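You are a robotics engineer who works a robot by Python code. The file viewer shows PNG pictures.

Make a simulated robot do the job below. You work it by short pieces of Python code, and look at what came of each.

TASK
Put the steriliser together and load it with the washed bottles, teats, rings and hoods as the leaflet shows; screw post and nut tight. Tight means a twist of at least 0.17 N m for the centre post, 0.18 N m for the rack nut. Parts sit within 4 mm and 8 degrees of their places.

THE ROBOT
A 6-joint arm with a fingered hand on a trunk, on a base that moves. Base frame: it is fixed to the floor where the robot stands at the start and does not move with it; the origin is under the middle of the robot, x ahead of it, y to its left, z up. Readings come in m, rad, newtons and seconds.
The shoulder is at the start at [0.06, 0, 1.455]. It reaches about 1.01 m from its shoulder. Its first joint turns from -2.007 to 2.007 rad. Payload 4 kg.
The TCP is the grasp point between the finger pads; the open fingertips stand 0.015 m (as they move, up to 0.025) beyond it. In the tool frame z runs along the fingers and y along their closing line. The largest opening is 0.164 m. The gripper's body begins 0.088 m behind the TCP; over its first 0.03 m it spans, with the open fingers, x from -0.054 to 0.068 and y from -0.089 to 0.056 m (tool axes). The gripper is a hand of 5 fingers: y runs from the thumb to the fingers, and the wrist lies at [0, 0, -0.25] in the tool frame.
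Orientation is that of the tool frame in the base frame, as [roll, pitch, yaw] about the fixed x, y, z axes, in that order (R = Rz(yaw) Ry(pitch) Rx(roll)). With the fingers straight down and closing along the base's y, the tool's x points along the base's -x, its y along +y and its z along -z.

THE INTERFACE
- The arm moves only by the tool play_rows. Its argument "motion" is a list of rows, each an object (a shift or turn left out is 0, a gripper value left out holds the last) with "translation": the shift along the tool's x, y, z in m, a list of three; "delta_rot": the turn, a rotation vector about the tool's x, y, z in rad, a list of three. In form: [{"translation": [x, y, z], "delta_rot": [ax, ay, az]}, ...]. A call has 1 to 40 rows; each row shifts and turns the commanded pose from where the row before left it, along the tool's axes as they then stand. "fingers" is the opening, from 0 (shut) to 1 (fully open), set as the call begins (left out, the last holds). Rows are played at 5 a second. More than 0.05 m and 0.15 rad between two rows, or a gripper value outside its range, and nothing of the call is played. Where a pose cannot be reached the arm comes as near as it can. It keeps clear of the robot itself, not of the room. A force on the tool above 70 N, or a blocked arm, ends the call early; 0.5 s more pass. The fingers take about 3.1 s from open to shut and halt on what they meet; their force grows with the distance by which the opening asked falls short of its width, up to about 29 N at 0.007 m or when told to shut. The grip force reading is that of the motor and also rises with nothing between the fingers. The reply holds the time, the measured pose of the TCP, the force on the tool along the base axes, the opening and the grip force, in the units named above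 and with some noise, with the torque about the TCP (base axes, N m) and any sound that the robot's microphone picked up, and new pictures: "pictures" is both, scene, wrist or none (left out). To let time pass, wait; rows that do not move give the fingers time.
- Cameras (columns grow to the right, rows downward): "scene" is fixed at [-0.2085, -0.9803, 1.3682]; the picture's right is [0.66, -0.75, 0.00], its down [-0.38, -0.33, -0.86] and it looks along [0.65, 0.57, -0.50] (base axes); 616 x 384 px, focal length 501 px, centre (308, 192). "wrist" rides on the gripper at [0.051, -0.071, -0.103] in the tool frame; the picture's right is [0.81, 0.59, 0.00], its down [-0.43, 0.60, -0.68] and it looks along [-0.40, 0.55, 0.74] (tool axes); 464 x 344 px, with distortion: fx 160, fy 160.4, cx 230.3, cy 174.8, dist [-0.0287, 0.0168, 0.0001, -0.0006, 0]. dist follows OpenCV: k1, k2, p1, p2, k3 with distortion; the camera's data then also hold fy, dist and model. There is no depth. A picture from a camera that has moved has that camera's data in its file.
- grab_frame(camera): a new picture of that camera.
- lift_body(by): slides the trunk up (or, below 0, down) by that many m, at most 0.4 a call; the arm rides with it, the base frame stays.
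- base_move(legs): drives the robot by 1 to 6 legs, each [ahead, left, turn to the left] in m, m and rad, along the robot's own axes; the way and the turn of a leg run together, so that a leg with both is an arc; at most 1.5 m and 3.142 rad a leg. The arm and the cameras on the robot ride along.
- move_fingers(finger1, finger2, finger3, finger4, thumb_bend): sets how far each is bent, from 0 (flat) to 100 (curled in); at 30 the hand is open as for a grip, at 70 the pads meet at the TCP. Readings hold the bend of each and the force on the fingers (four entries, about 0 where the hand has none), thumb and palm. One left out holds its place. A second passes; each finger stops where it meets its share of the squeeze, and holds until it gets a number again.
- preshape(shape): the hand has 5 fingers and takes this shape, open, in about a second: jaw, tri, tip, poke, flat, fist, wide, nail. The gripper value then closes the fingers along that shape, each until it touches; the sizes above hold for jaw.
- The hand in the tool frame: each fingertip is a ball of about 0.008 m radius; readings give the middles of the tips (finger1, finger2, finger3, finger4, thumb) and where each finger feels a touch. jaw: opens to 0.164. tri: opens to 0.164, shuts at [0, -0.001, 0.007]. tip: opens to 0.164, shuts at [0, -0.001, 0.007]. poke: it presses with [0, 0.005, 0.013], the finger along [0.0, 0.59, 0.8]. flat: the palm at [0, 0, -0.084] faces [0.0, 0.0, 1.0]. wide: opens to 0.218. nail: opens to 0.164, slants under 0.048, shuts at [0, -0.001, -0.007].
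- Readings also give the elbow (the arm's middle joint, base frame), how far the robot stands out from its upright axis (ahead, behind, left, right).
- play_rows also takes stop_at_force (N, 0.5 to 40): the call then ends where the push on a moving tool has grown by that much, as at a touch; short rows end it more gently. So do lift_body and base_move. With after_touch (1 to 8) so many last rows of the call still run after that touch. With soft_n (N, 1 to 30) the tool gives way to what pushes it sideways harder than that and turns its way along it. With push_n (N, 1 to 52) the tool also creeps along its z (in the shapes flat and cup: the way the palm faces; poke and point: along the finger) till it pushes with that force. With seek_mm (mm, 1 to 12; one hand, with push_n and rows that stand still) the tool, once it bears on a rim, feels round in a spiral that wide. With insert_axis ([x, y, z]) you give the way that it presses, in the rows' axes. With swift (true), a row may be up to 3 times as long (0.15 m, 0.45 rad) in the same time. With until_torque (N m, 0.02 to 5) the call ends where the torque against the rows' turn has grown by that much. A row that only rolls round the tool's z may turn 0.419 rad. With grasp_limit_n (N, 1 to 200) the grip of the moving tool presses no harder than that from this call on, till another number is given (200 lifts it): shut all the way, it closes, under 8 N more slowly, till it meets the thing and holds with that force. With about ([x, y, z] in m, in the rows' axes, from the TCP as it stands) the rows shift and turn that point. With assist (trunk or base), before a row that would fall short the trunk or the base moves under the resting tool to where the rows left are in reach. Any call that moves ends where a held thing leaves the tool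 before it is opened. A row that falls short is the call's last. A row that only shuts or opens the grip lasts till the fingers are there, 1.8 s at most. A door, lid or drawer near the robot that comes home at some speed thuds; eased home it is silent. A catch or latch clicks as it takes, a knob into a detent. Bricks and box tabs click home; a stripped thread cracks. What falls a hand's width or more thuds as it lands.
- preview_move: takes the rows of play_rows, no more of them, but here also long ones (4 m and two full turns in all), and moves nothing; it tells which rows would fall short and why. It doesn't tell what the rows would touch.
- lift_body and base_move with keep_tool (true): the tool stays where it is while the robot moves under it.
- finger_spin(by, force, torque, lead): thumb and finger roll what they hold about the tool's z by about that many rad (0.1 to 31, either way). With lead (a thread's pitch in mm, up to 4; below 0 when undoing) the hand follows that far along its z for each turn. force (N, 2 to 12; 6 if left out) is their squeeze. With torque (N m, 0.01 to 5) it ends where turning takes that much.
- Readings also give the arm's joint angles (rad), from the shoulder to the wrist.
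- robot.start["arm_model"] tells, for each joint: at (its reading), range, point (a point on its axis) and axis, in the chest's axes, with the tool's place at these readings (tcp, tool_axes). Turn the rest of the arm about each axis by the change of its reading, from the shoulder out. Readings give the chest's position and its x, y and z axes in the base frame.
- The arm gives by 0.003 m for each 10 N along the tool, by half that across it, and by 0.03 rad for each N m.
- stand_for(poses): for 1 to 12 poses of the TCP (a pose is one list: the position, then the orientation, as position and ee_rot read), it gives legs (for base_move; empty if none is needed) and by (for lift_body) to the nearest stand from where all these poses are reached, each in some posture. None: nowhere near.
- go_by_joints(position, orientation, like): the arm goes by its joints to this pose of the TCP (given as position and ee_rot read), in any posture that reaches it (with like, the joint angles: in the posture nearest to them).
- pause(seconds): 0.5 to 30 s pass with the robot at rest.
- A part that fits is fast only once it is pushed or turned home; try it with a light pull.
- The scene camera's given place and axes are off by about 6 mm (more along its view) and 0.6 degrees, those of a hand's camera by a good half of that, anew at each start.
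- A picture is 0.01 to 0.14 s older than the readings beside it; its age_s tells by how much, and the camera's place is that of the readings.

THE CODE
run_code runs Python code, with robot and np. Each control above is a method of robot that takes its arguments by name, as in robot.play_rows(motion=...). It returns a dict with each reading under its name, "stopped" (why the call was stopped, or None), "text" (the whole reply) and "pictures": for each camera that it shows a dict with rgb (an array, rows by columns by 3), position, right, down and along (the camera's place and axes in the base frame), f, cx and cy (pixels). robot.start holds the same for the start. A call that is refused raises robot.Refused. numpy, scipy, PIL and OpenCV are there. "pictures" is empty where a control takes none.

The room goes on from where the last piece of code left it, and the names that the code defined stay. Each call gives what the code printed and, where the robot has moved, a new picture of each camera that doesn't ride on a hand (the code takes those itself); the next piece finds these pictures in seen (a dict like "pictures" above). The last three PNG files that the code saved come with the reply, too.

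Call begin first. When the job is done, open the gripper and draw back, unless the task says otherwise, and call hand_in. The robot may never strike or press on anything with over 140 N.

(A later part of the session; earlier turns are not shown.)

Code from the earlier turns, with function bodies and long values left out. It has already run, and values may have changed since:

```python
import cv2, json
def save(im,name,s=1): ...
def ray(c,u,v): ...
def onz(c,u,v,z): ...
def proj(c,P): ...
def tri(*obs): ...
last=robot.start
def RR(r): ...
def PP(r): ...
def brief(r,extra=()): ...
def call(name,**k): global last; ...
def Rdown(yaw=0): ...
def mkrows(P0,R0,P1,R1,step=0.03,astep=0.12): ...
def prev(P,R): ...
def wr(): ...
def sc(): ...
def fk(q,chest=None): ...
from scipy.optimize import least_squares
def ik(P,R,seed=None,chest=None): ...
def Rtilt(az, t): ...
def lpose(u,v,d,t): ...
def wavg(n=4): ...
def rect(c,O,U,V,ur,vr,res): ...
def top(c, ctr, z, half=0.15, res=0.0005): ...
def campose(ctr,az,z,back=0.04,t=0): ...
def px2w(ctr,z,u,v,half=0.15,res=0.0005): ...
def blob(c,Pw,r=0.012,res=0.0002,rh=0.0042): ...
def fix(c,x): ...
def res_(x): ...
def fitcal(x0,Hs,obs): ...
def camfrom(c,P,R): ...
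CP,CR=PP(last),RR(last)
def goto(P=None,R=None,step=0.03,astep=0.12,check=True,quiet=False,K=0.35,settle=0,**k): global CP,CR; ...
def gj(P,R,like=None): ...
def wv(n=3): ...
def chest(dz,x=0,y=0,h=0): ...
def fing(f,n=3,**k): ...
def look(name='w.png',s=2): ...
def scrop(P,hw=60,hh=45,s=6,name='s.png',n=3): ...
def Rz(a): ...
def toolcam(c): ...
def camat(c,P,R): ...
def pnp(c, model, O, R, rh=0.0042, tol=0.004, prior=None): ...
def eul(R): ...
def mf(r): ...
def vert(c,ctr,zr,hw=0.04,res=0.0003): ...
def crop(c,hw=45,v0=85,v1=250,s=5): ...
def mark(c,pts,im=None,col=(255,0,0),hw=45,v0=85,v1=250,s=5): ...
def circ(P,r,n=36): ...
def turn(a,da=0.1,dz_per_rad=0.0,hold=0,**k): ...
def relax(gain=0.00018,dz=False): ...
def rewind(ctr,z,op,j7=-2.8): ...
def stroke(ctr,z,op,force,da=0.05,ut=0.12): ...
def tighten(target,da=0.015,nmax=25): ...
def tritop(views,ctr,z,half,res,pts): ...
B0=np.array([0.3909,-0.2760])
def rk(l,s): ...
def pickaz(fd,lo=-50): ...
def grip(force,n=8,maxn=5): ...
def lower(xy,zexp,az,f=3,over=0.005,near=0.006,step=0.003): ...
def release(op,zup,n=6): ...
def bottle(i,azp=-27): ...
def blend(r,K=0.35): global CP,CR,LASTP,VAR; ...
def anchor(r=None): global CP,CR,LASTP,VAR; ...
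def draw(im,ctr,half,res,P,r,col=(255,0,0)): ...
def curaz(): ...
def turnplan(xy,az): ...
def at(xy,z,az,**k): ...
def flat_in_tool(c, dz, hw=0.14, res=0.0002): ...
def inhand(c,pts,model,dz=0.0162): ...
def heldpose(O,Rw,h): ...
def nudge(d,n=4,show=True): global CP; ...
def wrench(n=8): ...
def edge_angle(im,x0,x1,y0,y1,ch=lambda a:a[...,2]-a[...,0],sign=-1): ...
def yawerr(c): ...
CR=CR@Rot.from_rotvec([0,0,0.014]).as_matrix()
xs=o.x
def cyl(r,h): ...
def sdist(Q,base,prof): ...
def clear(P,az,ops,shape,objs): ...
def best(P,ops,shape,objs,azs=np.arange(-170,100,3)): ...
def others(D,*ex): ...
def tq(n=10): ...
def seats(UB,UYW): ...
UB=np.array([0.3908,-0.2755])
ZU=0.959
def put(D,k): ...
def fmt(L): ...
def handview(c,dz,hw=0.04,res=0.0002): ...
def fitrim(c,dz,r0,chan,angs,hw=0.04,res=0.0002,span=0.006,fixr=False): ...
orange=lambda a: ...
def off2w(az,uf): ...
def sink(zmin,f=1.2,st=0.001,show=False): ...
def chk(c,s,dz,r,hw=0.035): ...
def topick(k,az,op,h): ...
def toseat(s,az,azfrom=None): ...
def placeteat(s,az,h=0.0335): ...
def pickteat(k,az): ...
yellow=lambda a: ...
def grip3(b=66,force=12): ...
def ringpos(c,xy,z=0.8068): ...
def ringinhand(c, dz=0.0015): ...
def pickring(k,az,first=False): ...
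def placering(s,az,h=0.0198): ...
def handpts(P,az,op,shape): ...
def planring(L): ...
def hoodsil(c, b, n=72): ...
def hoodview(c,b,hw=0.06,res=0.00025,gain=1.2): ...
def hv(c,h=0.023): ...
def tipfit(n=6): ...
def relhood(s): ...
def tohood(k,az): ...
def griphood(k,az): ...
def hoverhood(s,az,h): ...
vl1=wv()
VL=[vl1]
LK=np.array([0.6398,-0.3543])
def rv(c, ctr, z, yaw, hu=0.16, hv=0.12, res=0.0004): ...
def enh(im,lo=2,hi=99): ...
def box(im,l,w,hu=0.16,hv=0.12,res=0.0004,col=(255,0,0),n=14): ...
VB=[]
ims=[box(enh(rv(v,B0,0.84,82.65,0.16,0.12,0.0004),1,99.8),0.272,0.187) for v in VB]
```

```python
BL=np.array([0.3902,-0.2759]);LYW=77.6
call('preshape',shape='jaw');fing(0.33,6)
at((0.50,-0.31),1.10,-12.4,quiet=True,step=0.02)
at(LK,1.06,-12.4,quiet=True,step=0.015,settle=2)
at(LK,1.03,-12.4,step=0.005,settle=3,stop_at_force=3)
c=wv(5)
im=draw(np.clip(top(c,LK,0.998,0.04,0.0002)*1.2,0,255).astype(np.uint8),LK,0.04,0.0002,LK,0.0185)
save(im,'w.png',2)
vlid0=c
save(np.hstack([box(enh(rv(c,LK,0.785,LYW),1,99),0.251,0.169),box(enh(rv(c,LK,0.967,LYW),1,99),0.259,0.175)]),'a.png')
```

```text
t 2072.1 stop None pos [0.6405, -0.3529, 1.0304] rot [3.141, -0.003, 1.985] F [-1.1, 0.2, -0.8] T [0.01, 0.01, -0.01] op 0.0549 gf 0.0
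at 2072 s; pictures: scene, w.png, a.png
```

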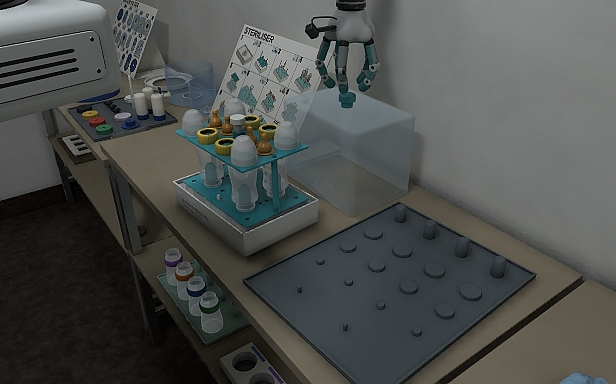

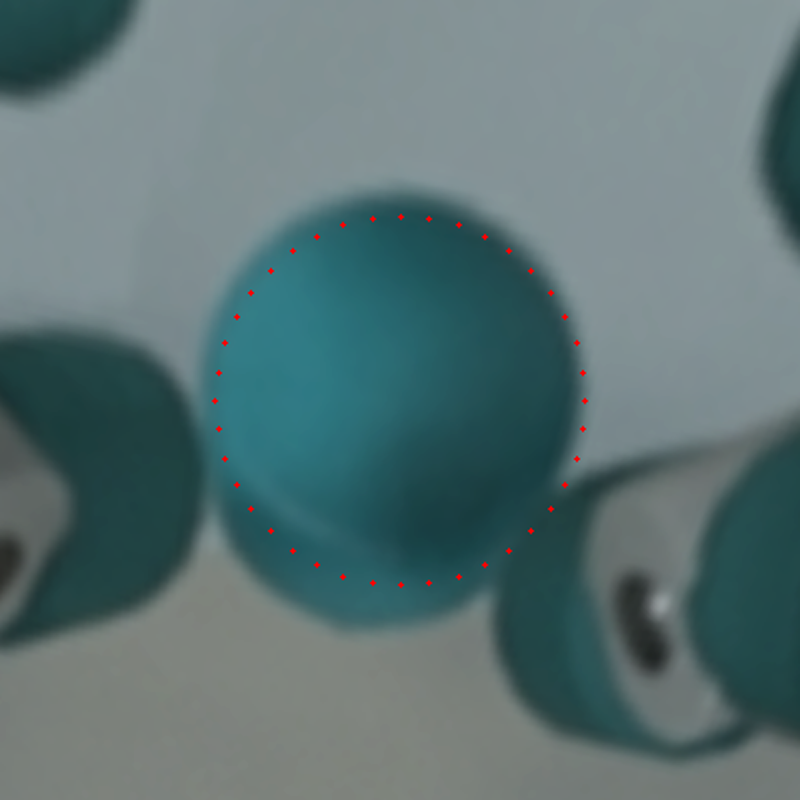

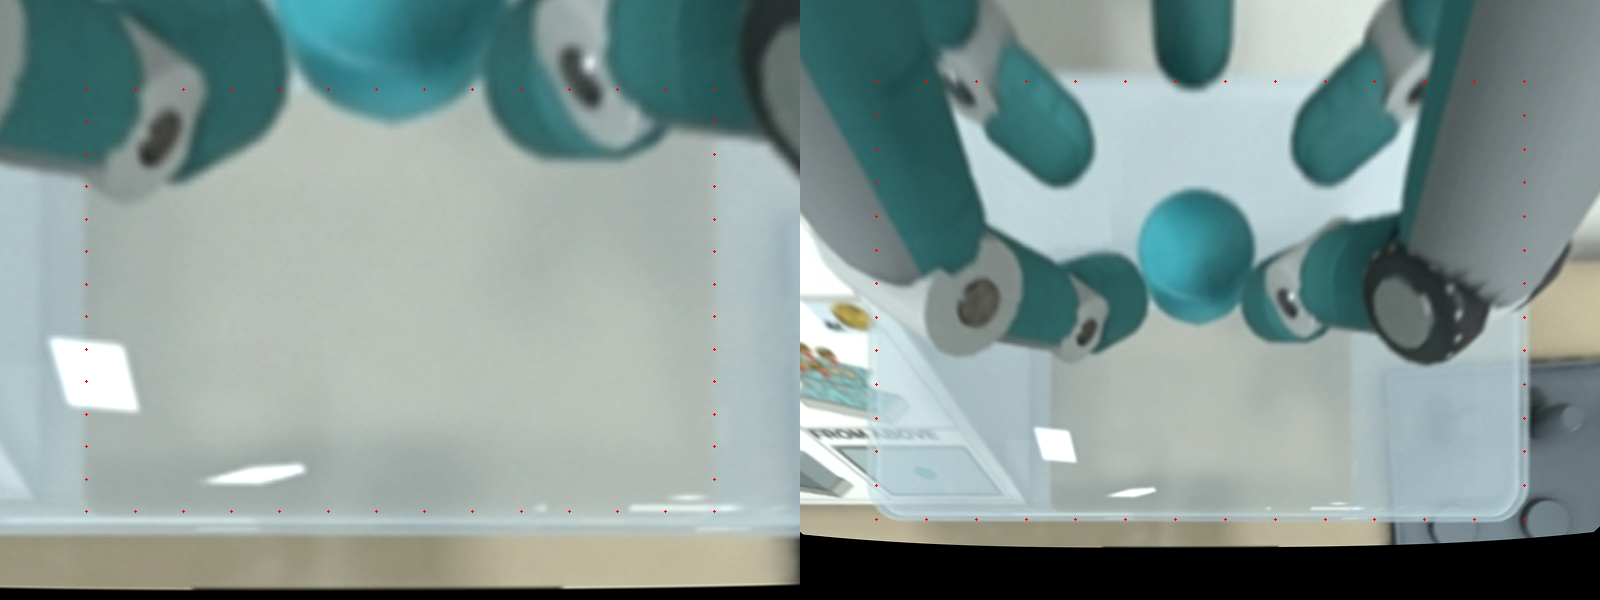

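```python
LK=np.array([0.6406,-0.354])
at(LK,0.9985,-12.4,step=0.003,settle=3,stop_at_force=3);print(last['finger forces'])
W0=wrench();print(W0)
r=grip(10);print(r['bend'],r['touch'])
r=grip(25);print(r['bend'],r['touch']);o=tipfit(4)
print(wrench());scrop(np.r_[LK,0.995],30,22,16)
vg=wv(5);Pg,Rg=CP.copy(),CR.copy()
r=goto(CP+[0,0,0.008],step=0.001,settle=3)
W1=wrench();print(W1)
v1=wv(5)
save(np.hstack([box(enh(rv(vg,LK,0.785,LYW),1,99),0.251,0.169),box(enh(rv(v1,LK,0.793,LYW),1,99),0.251,0.169)]),'a.png')
```

```text
t 2075.7 stop None pos [0.6377, -0.3545, 1.0] rot [3.14, 0.006, 1.985] F [0.0, 0.5, -0.6] T [-0.02, 0.02, -0.02] op 0.0549 gf 0.0
[0.1, 0.0, 0.1, 0.0, 0.1, 0.0]
(array([-0.05  ,  0.225 , -0.3125]), array([0.0063, 0.005 , 0.005 ]))
t 2080.7 stop None pos [0.6376, -0.3545, 0.9998] rot [-3.141, 0.006, 1.985] F [0.2, 0.0, 0.0] T [-0.03, 0.05, 0.05] op 0.0327 gf 9.8 finger forces:[8.7, 7.9, 9.7, 8.0, 9.6, 0.0]
[63.0, 63.0, 62.0, 63.0, 62.0] [[0.017, -0.0049, 0.0068], [0.0101, 0.0147, 0.0064], [-0.0109, 0.0146, 0.0073], [-0.0177, -0.0052, 0.0065], [0.001, -0.0184, 0.0073]]
t 2082.4 stop None pos [0.6377, -0.3544, 0.9995] rot [3.141, 0.008, 1.983] F [-1.1, 0.1, -0.4] T [-0.02, 0.0, 0.04] op 0.0323 gf 25.1 finger forces:[20.8, 21.5, 23.4, 20.8, 23.8, 0.1]
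[63.0, 63.0, 63.0, 63.0, 62.0] [[0.0165, -0.005, 0.0055], [0.0092, 0.0154, 0.0074], [-0.011, 0.015, 0.0076], [-0.0183, -0.0052, 0.0061], [0.0005, -0.0186, 0.0066]]
tipfit [ 0.0369  0.5436 23.1935] [ 0.0062 -0.1487  0.2386 -0.2462  0.1501]
(array([0.075 , 0.525 , 0.0875]), array([-0.02  , -0.0037,  0.0563]))
t 2088.5 stop None pos [0.6398, -0.3547, 1.0071] rot [3.141, 0.005, 1.985] F [0.2, -0.7, -3.1] T [-0.01, -0.02, -0.01] op 0.0328 gf 25.0
(array([ 0.35  ,  0.025 , -3.4125]), array([ 0.0012,  0.0075, -0.0062]))
at 2091 s; pictures: scene, s.png, a.png
```

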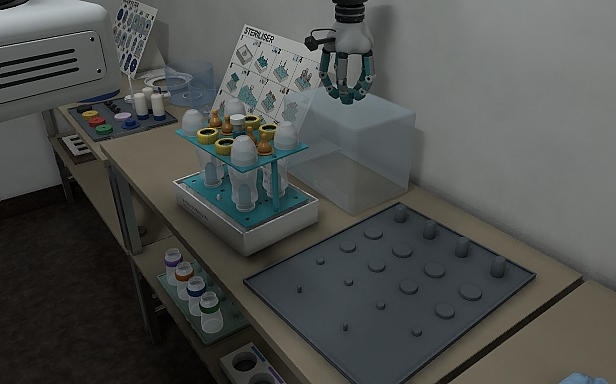

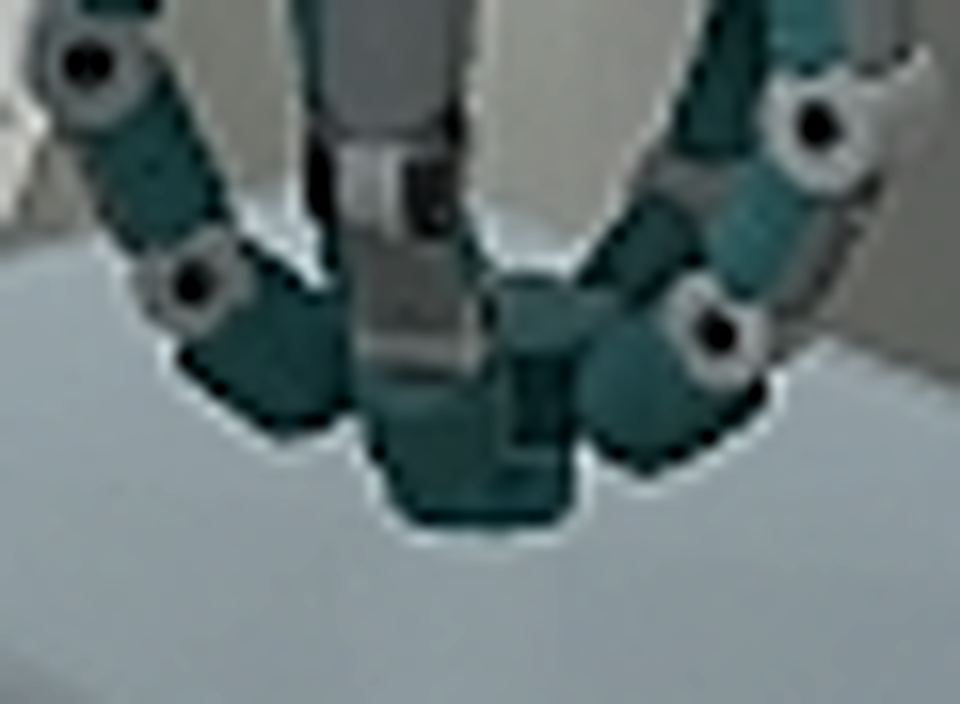

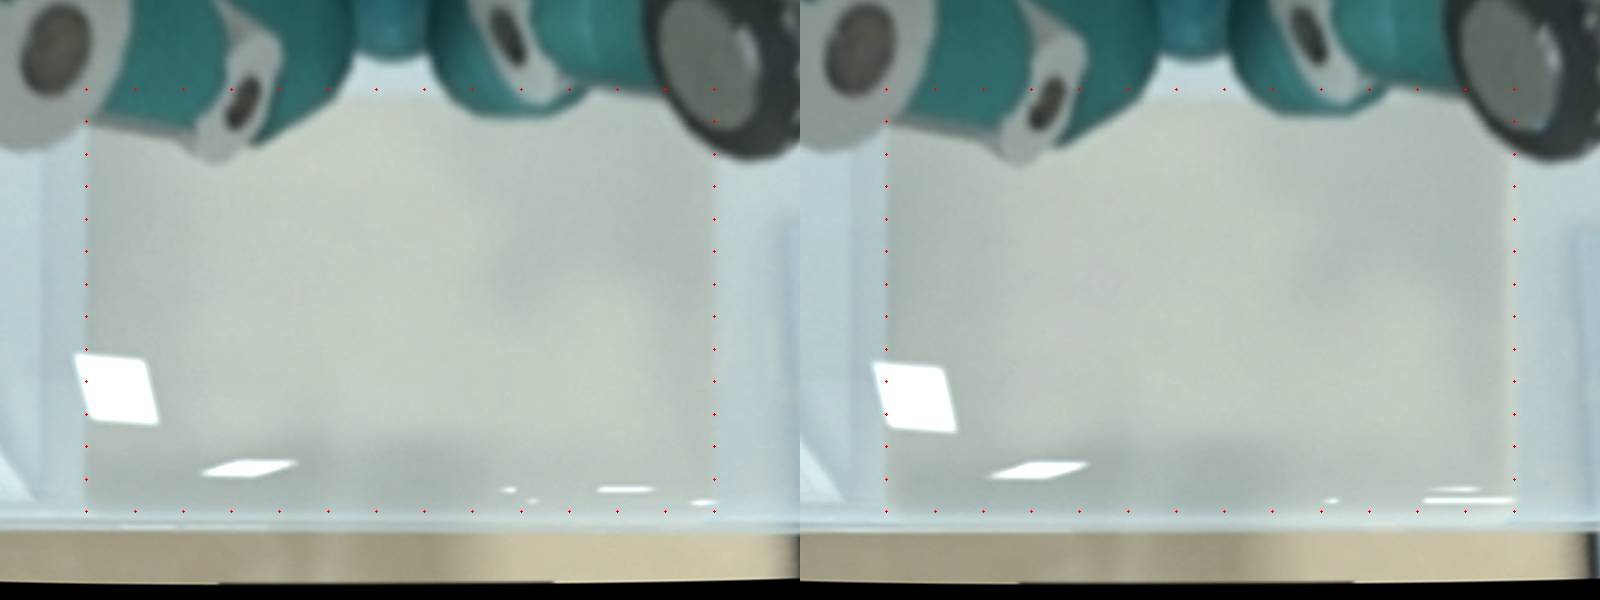

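```python
r=goto([CP[0],CP[1],1.06],step=0.005,stop_at_force=3,quiet=True)
r=goto([CP[0],CP[1],1.255],step=0.01,settle=2)
print(r['finger forces'],r['opening'],r['joint angles'])
sA=fix(sc(),xs)
at(BL,1.255,-7.35,step=0.01,astep=0.02,settle=4)
print(wrench(),last['joint angles'],last['chest position'])
v2=wv(5)
save(np.hstack([box(enh(rv(v2,BL,1.255-0.2148,82.65),1,99),0.251,0.169),box(enh(rv(v2,BL,0.84,82.65),1,99),0.268,0.185)]),'a.png')
save(v2['rgb'],'w.png',2)
```

```text
t 2098.4 stop None pos [0.6388, -0.3537, 1.2539] rot [-3.141, 0.005, 1.985] F [-0.3, 0.7, -3.7] T [0.02, 0.0, -0.04] op 0.0329 gf 24.8
[20.3, 21.5, 26.3, 19.8, 25.9, 0.0] 0.0329 [-0.124, 0.969, 0.0, 0.834, -0.003, 1.333, -0.293]
t 2104.7 stop None pos [0.3888, -0.2738, 1.253] rot [-3.138, 0.001, 2.063] F [-0.3, 0.4, -3.4] T [0.02, -0.04, 0.04] op 0.0329 gf 24.7
(array([-0.025 , -0.1625, -3.525 ]), array([-0.0187, -0.0112, -0.015 ])) [-0.342, 0.314, 0.0, 1.904, 0.0, 0.925, -0.154] [-0.1342, -0.4364, 1.3933]
at 2107 s; pictures: scene, a.png, w.png
```

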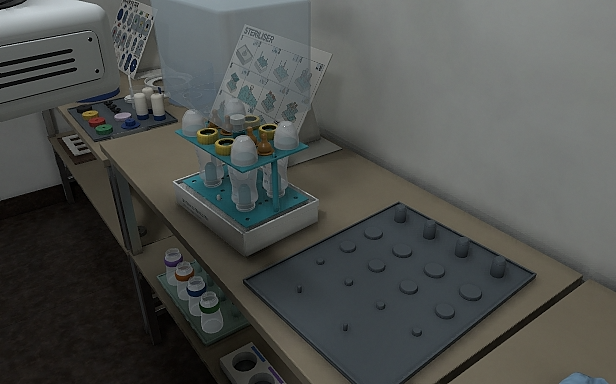

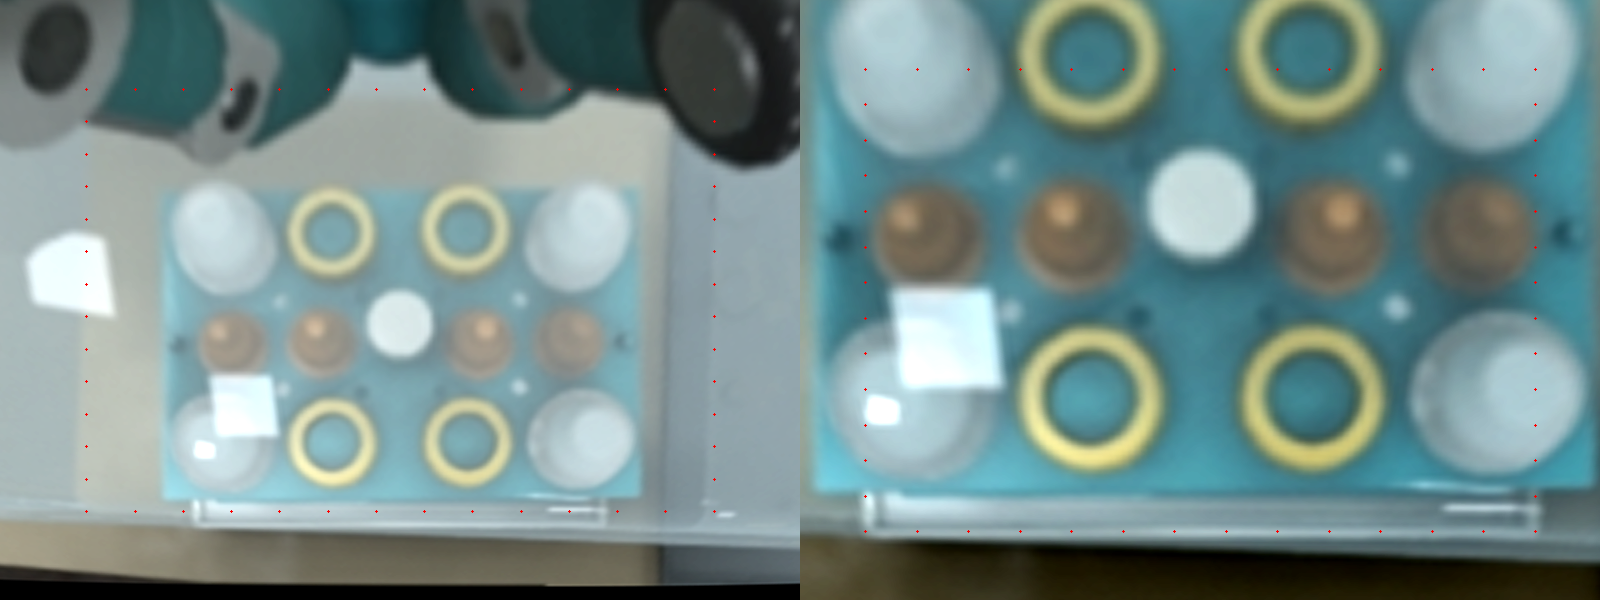

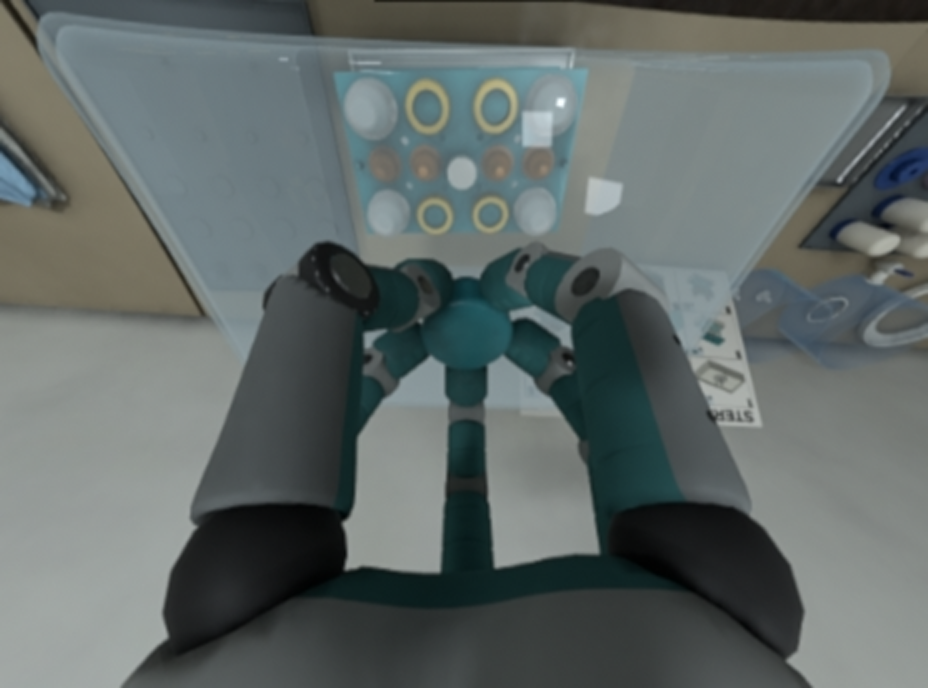

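```python
def nearedge(c,ztop,ctr=BL,yaw=82.65,show=None):
    im=rv(c,ctr,ztop,yaw,0.16,0.11,0.0002).astype(np.float32)
    g=cv2.GaussianBlur(im[...,2],(0,0),2.5)
    us=np.arange(-0.10,0.1001,0.005);vs=[]
    for u in us:
        j=int((0.16+u)/0.0002);col=g[:,j-6:j+7].mean(1);d=-np.gradient(col);a,b=int((0.11+0.078)/0.0002),int((0.11+0.095)/0.0002)
        vs.append((a+np.argmax(d[a:b]))*0.0002-0.11)
    vs=np.array(vs);o=least_squares(lambda x:x[0]+x[1]*us-vs,[np.median(vs),0],loss='cauchy',f_scale=0.0004,x_scale=[0.001,0.01])
    print('near edge at',round(o.x[0]*1000,1),'lid yaw',round(yaw-np.degrees(o.x[1]),2),'inl',(np.abs(o.fun)<0.0006).sum())
    return yaw-np.degrees(o.x[1])
nearedge(vg,0.967,LK,LYW);nearedge(v1,0.975,LK,LYW)
zt=lambda:PP(last)[2]-0.033
nearedge(v2,zt())
call('pause',seconds=3);v3=wv(5);nearedge(v3,zt())
call('pause',seconds=3);v3=wv(5);nearedge(v3,zt())
print(last['ee_rot'],last['finger forces'],last['fingertips'])
save(np.hstack([box(enh(rv(v1,LK,0.975,LYW),1,99),0.259,0.175),box(enh(rv(v3,BL,zt(),82.65),1,99),0.259,0.175)]),'a.png')
```

```text
near edge at 88.7 lid yaw 77.31 inl 33
near edge at 88.6 lid yaw 77.71 inl 31
near edge at 90.9 lid yaw 82.85 inl 8
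near edge at 91.1 lid yaw 82.72 inl 8
near edge at 91.4 lid yaw 82.59 inl 8
[-3.138, 0.001, 2.063] [20.2, 21.8, 26.8, 19.2, 26.4, 0.0] [[0.0218, -0.0076, 0.0057], [0.0145, 0.0192, 0.0058], [-0.0134, 0.0196, 0.0066], [-0.022, -0.0069, 0.0059], [0.0002, -0.0222, 0.0052]]
at 2113 s; pictures: scene, a.png
```

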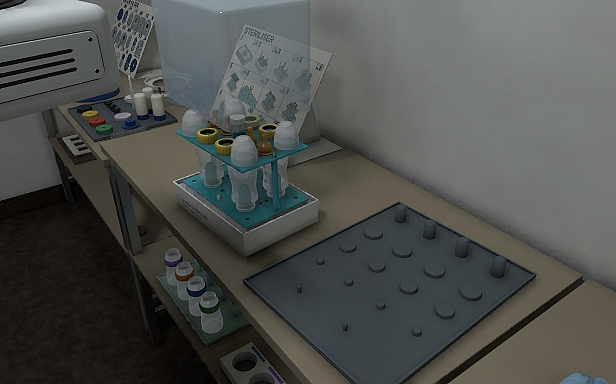

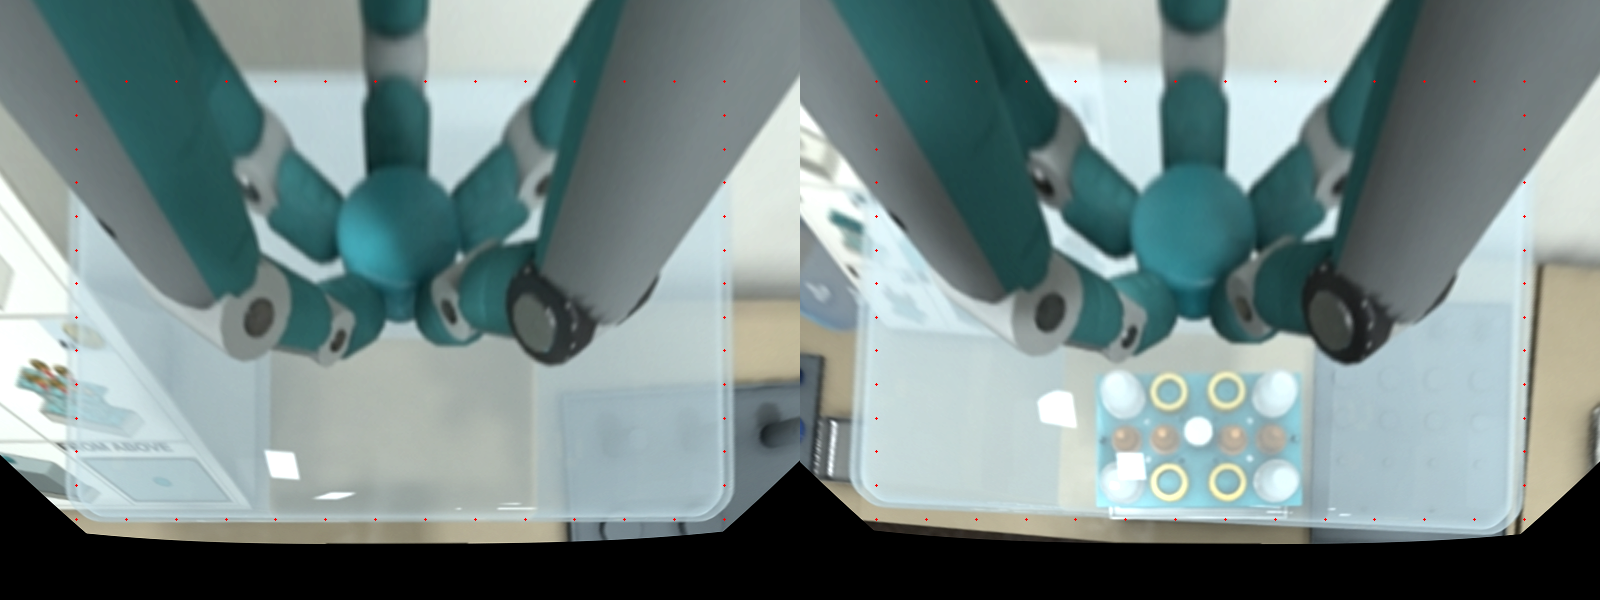

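```python
from scipy.ndimage import map_coordinates
def edgefit(c,z,ctr,yaw,side,lo,hi,span,sgn=-1,ch=None,dy=np.arange(-4,4.01,0.1),sig=2.5):
    res=0.0002;im=rv(c,ctr,z,yaw,0.16,0.11,res).astype(np.float32)
    g=cv2.GaussianBlur(im[...,2] if ch is None else ch(im),(0,0),sig)
    t=np.linspace(span[0],span[1],120);off=np.arange(lo,hi,0.0001);bestv=None
    for a in np.radians(dy):
        O,T=np.meshgrid(off,t,indexing='ij')
        u,v={'near':(T,O),'far':(T,-O),'right':(O,T),'left':(-O,T)}[side]
        U=u*np.cos(a)-v*np.sin(a);V=u*np.sin(a)+v*np.cos(a)
        p_=map_coordinates(g,[(0.11+V)/res,(0.16+U)/res],order=1).mean(1);d=sgn*np.gradient(p_);i=np.argmax(d)
        if bestv is None or d[i]>bestv[0]: bestv=(d[i],off[i],yaw-np.degrees(a))
    return round(bestv[1]*1000,1),round(bestv[2],2),round(float(bestv[0]),2)
bl=lambda im:im[...,2]-0.5*im[...,0]
print('grip',edgefit(vg,0.967,LK,LYW,'near',0.078,0.093,(-0.11,0.11),ch=bl))
print('now',edgefit(v3,zt(),BL,82.65,'near',0.078,0.093,(-0.11,0.11),ch=bl))
print('rack',edgefit(v3,ZU,BL,82.65,'near',0.070,0.082,(-0.11,0.11),ch=lambda im:im[...,1]-im[...,0]))
AZ=-7.35+2.3
at(BL,1.255,AZ,astep=0.003,settle=5)
v4=wv(5)
print('after',edgefit(v4,zt(),BL,82.65,'near',0.078,0.093,(-0.11,0.11),ch=bl))
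save(np.hstack([box(enh(rv(v4,BL,PP(last)[2]-0.2148,82.65),1,99),0.251,0.169),box(enh(rv(v4,BL,zt(),82.65),1,99),0.259,0.175)]),'a.png')
```

```text
grip (np.float64(88.7), np.float64(77.3), 1.6)
now (np.float64(88.6), np.float64(80.05), 2.11)
rack (np.float64(79.1), np.float64(83.25), 0.52)
t 2117.4 stop None pos [0.3898, -0.2747, 1.2548] rot [-3.137, 0.0, 2.108] F [0.4, -1.1, -2.6] T [-0.05, -0.03, -0.01] op 0.0324 gf 25.2
after (np.float64(87.4), np.float64(82.35), 2.21)
at 2117 s; pictures: scene, a.png
```

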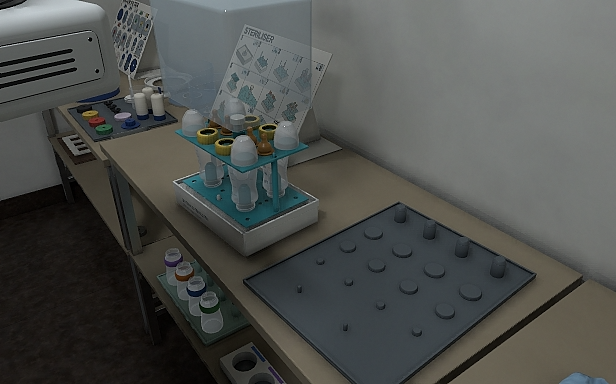

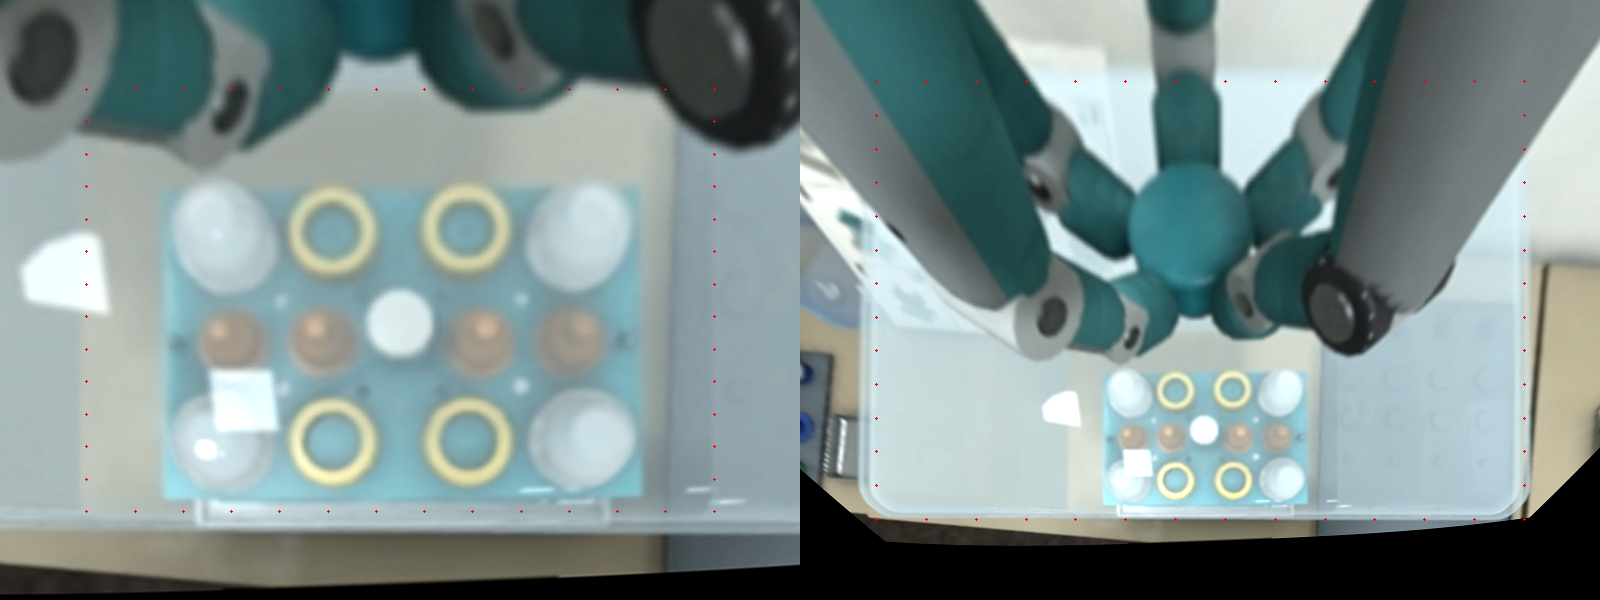

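```python
LA=np.array([np.cos(np.radians(82.65)),np.sin(np.radians(82.65))]);SA=np.array([LA[1],-LA[0]])
HL=0.2148
def lidstate(name='a.png'):
    c=wv(6);z=c['P'][2];zb=z-HL
    n=edgefit(c,z-0.033,BL,82.65,'near',0.080,0.093,(-0.11,0.11),ch=bl,dy=np.arange(-2.5,2.51,0.1))
    dy=np.array([82.65-n[1]])
    l=edgefit(c,zb,BL,82.65,'left',0.118,0.133,(-0.04,0.07),sgn=1,ch=bl,dy=dy)
    r_=edgefit(c,zb,BL,82.65,'right',0.118,0.133,(-0.04,0.07),sgn=1,ch=bl,dy=dy)
    print('z bottom',round(zb,4),'near(top)',n,'left',l,'right',r_,'rot',last['ee_rot'],last['position'])
    save(np.hstack([box(enh(rv(c,BL,zb,82.65),1,99),0.251,0.169),box(enh(rv(c,BL,0.84,82.65),1,99),0.268,0.185)]),name)
    return c
AZ+=0.35
XY=BL-0.0028*LA+0.001*SA
at(XY,1.245,AZ,step=0.002,astep=0.003,settle=3,quiet=True)
at(XY,0.975+HL,AZ,step=0.003,stop_at_force=2.0,settle=4)
c=lidstate();scrop(np.r_[UB,0.96],95,60,6)
```

```text
t 2124.1 stop None pos [0.3906, -0.2789, 1.1898] rot [3.138, -0.001, 2.115] F [-0.6, 0.4, -3.5] T [-0.01, -0.01, -0.04] op 0.0326 gf 25.8
z bottom 0.975 near(top) (np.float64(86.3), np.float64(82.85), 2.36) left (np.float64(119.2), np.float64(82.85), 0.16) right (np.float64(125.4), np.float64(82.85), 0.36) rot [3.138, -0.001, 2.115] [0.3906, -0.2789, 1.1898]
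at 2124 s; pictures: scene, a.png, s.png
```

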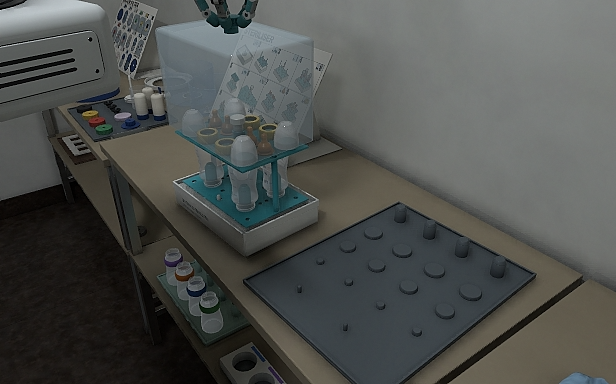

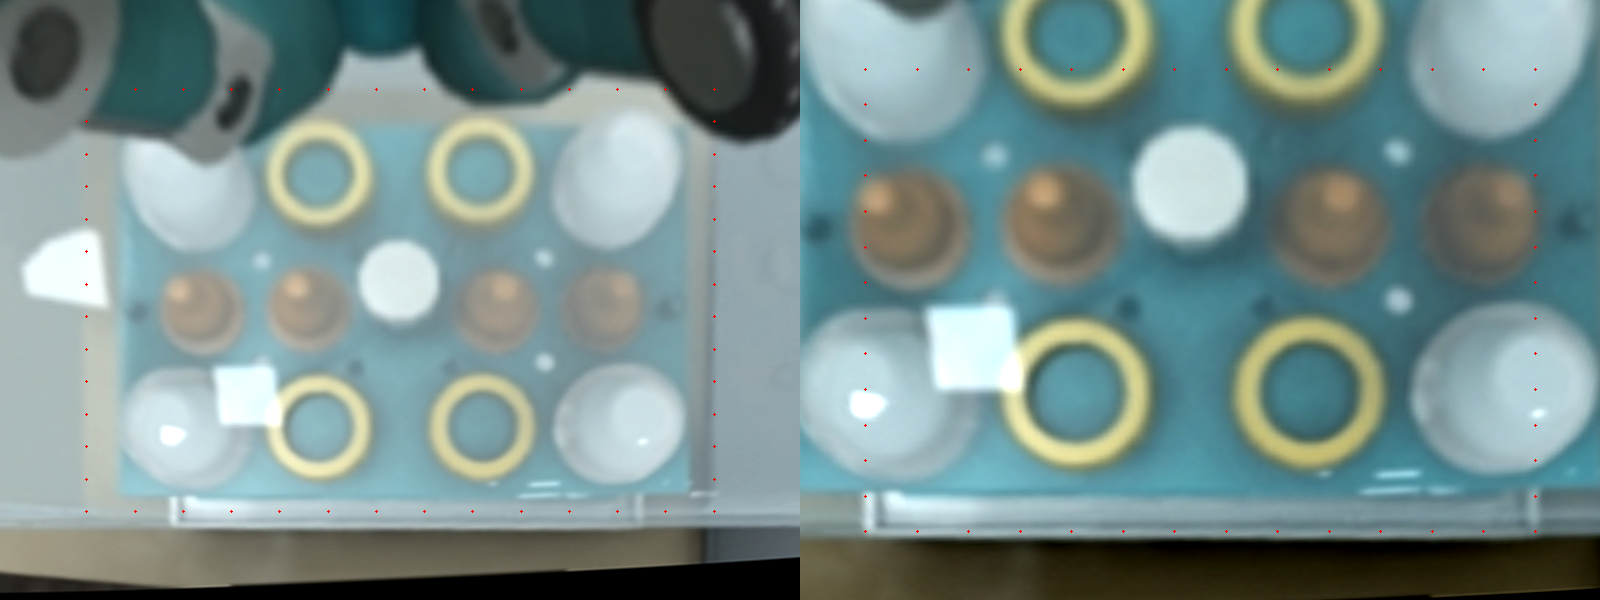

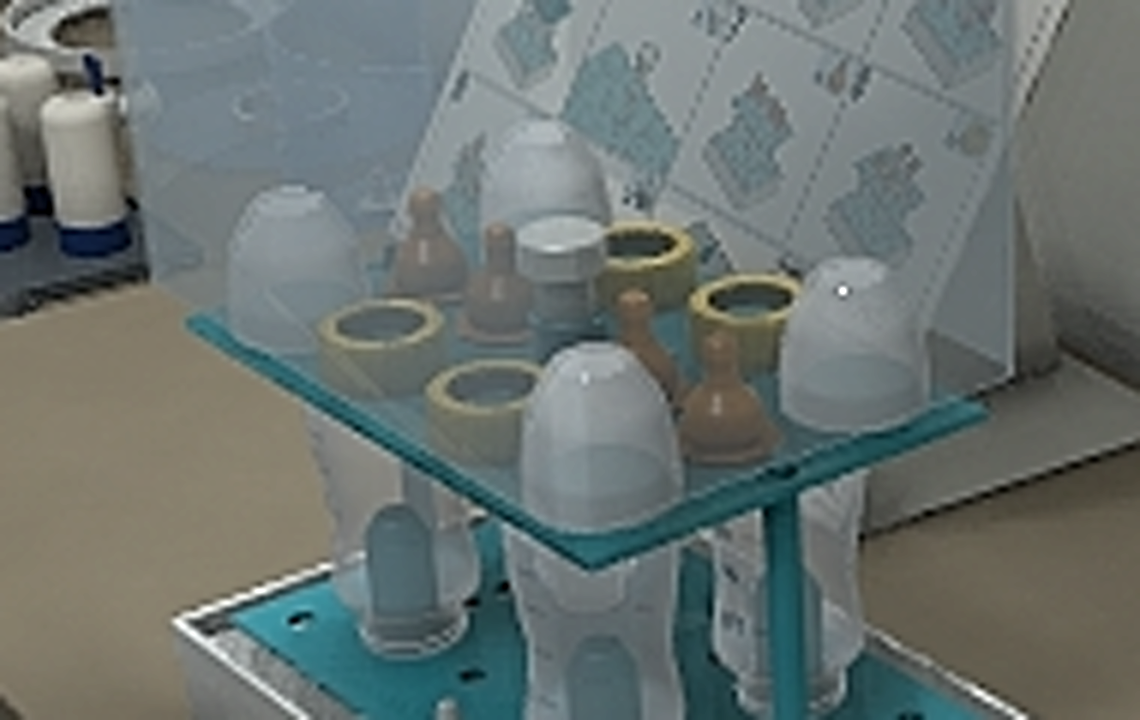

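```python
XY=XY-0.0004*SA
at(XY,0.852+HL,AZ,step=0.003,stop_at_force=2.0,settle=4)
c=lidstate();scrop(np.r_[BL,0.85],85,50,7);print(wrench())
```

```text
t 2134.3 stop None pos [0.3914, -0.2789, 1.0681] rot [3.138, -0.001, 2.115] F [0.1, 0.6, -3.0] T [0.02, 0.02, -0.01] op 0.0326 gf 25.2
z bottom 0.8526 near(top) (np.float64(87.4), np.float64(82.25), 2.2) left (np.float64(123.1), np.float64(82.25), 0.03) right (np.float64(118.3), np.float64(82.25), 0.04) rot [3.138, -0.001, 2.115] [0.3914, -0.2789, 1.0681]
(array([ 0.25  , -0.275 , -3.4125]), array([ 0.015 , -0.0163,  0.0037]))
at 2140 s; pictures: scene, a.png, s.png
```

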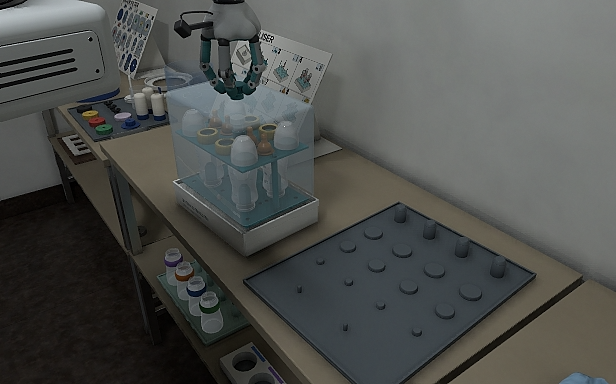

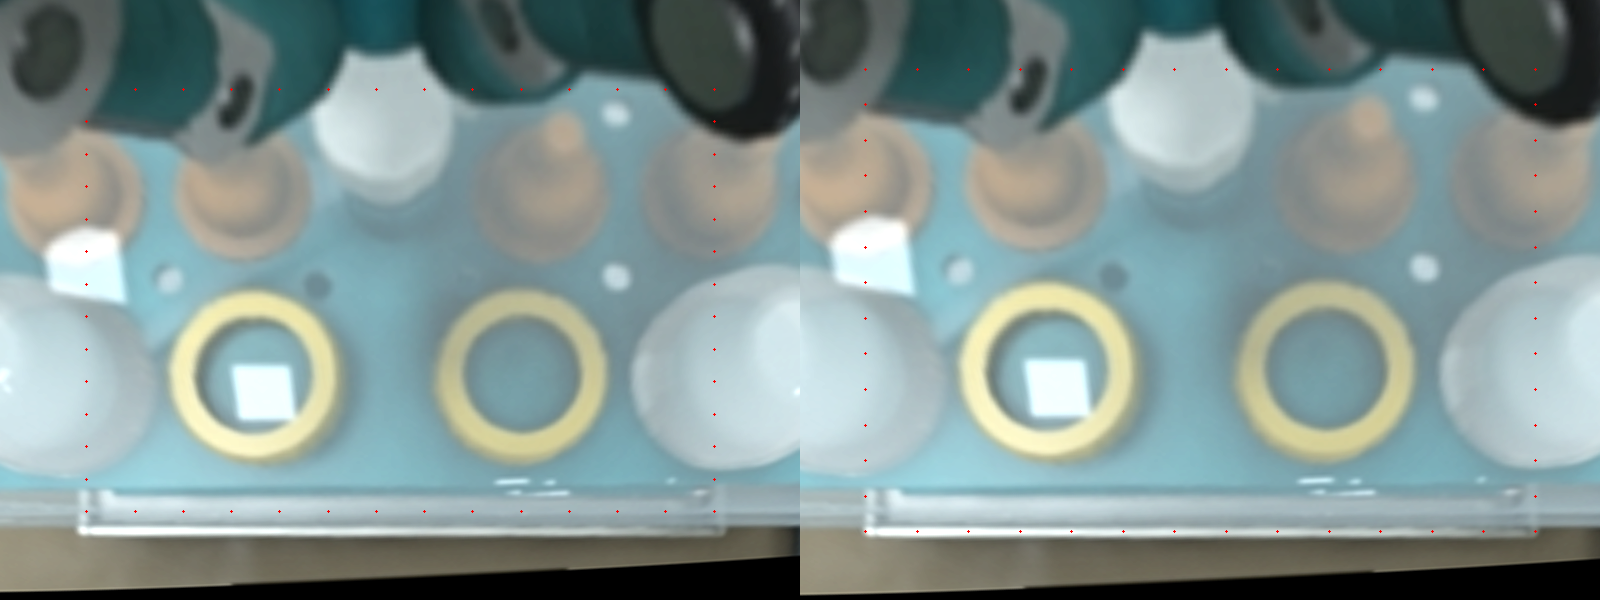

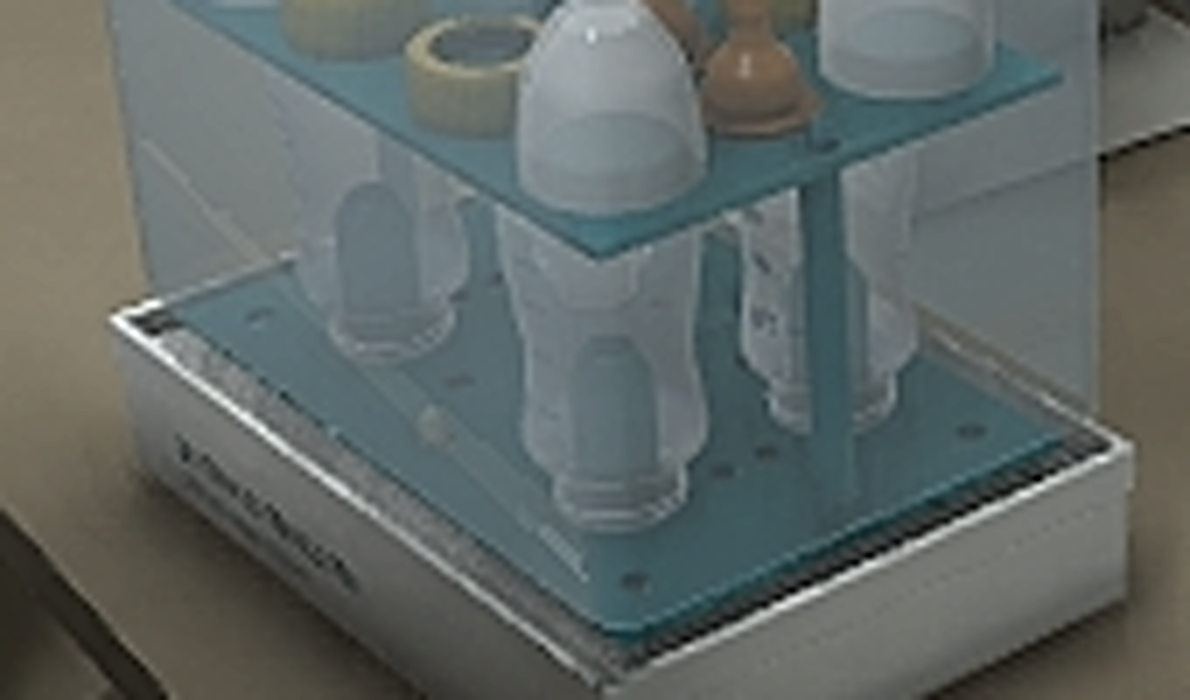

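```python
AZ+=0.25
at(XY,0.847+HL,AZ,step=0.001,astep=0.002,settle=3,quiet=True)
r=sink(0.827+HL,f=1.5,show=True)
print('bottom at',CP[2]-HL,wrench())
c=lidstate();scrop(np.r_[BL,0.85],85,50,7)
```

```text
[0.3913, -0.2771, 1.0612] F [0.03, 0.01, -3.68] T [-0.01, -0.05, 0.0] None
[0.3902, -0.2768, 1.0617] F [0.21, -0.16, -3.62] T [0.0, 0.01, -0.02] None
[0.3897, -0.2784, 1.0589] F [0.27, -0.1, -3.43] T [0.05, -0.03, 0.0] None
[0.3898, -0.2784, 1.059] F [0.06, -0.19, -3.36] T [0.02, -0.01, -0.02] None
[0.391, -0.2786, 1.0572] F [0.02, 0.32, -3.7] T [-0.01, 0.01, -0.01] None
[0.3919, -0.2786, 1.0567] F [-0.02, -0.04, -3.44] T [0.0, 0.02, -0.01] None
[0.3912, -0.2781, 1.0545] F [-0.07, 0.0, -3.38] T [0.02, 0.05, 0.02] None
[0.3917, -0.2781, 1.0544] F [0.05, -0.1, -3.8] T [-0.03, 0.0, -0.01] None
[0.3912, -0.2767, 1.0538] F [-0.06, -0.36, -3.57] T [0.0, -0.03, 0.01] None
[0.3912, -0.2782, 1.0522] F [-0.04, -0.28, -3.27] T [0.02, -0.03, 0.0] None
[0.3917, -0.2786, 1.0519] F [0.02, -0.33, -3.47] T [0.0, -0.02, 0.04] None
[0.3915, -0.2789, 1.0505] F [0.02, -0.07, -3.64] T [-0.03, -0.01, -0.01] None
[0.3916, -0.2789, 1.0505] F [0.09, 0.04, -3.49] T [0.02, -0.02, 0.01] None
[0.3914, -0.2779, 1.0496] F [0.16, 0.15, -3.44] T [-0.03, 0.0, -0.04] None
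[0.3909, -0.2767, 1.0475] F [0.38, 0.01, -3.04] T [-0.02, 0.0, 0.02] None
[0.3907, -0.2768, 1.0471] F [0.53, 0.64, -1.43] T [-0.04, 0.01, -0.01] None
sunk [0.3907, -0.2768, 1.0471] [ 0.3903 -0.2789  1.0459] dF [0.54 0.66 2.02] [21.8, 22.8, 25.2, 21.8, 23.8, 0.0]
bottom at 0.8311308220966888 (array([ 0.45  ,  0.35  , -0.9375]), array([-0.055 ,  0.0112,  0.025 ]))
z bottom 0.8316 near(top) (np.float64(88.4), np.float64(82.45), 2.19) left (np.float64(129.3), np.float64(82.45), -0.01) right (np.float64(125.9), np.float64(82.45), 0.05) rot [3.138, -0.001, 2.115] [0.3906, -0.2769, 1.0472]
at 2170 s; pictures: scene, a.png, s.png
```

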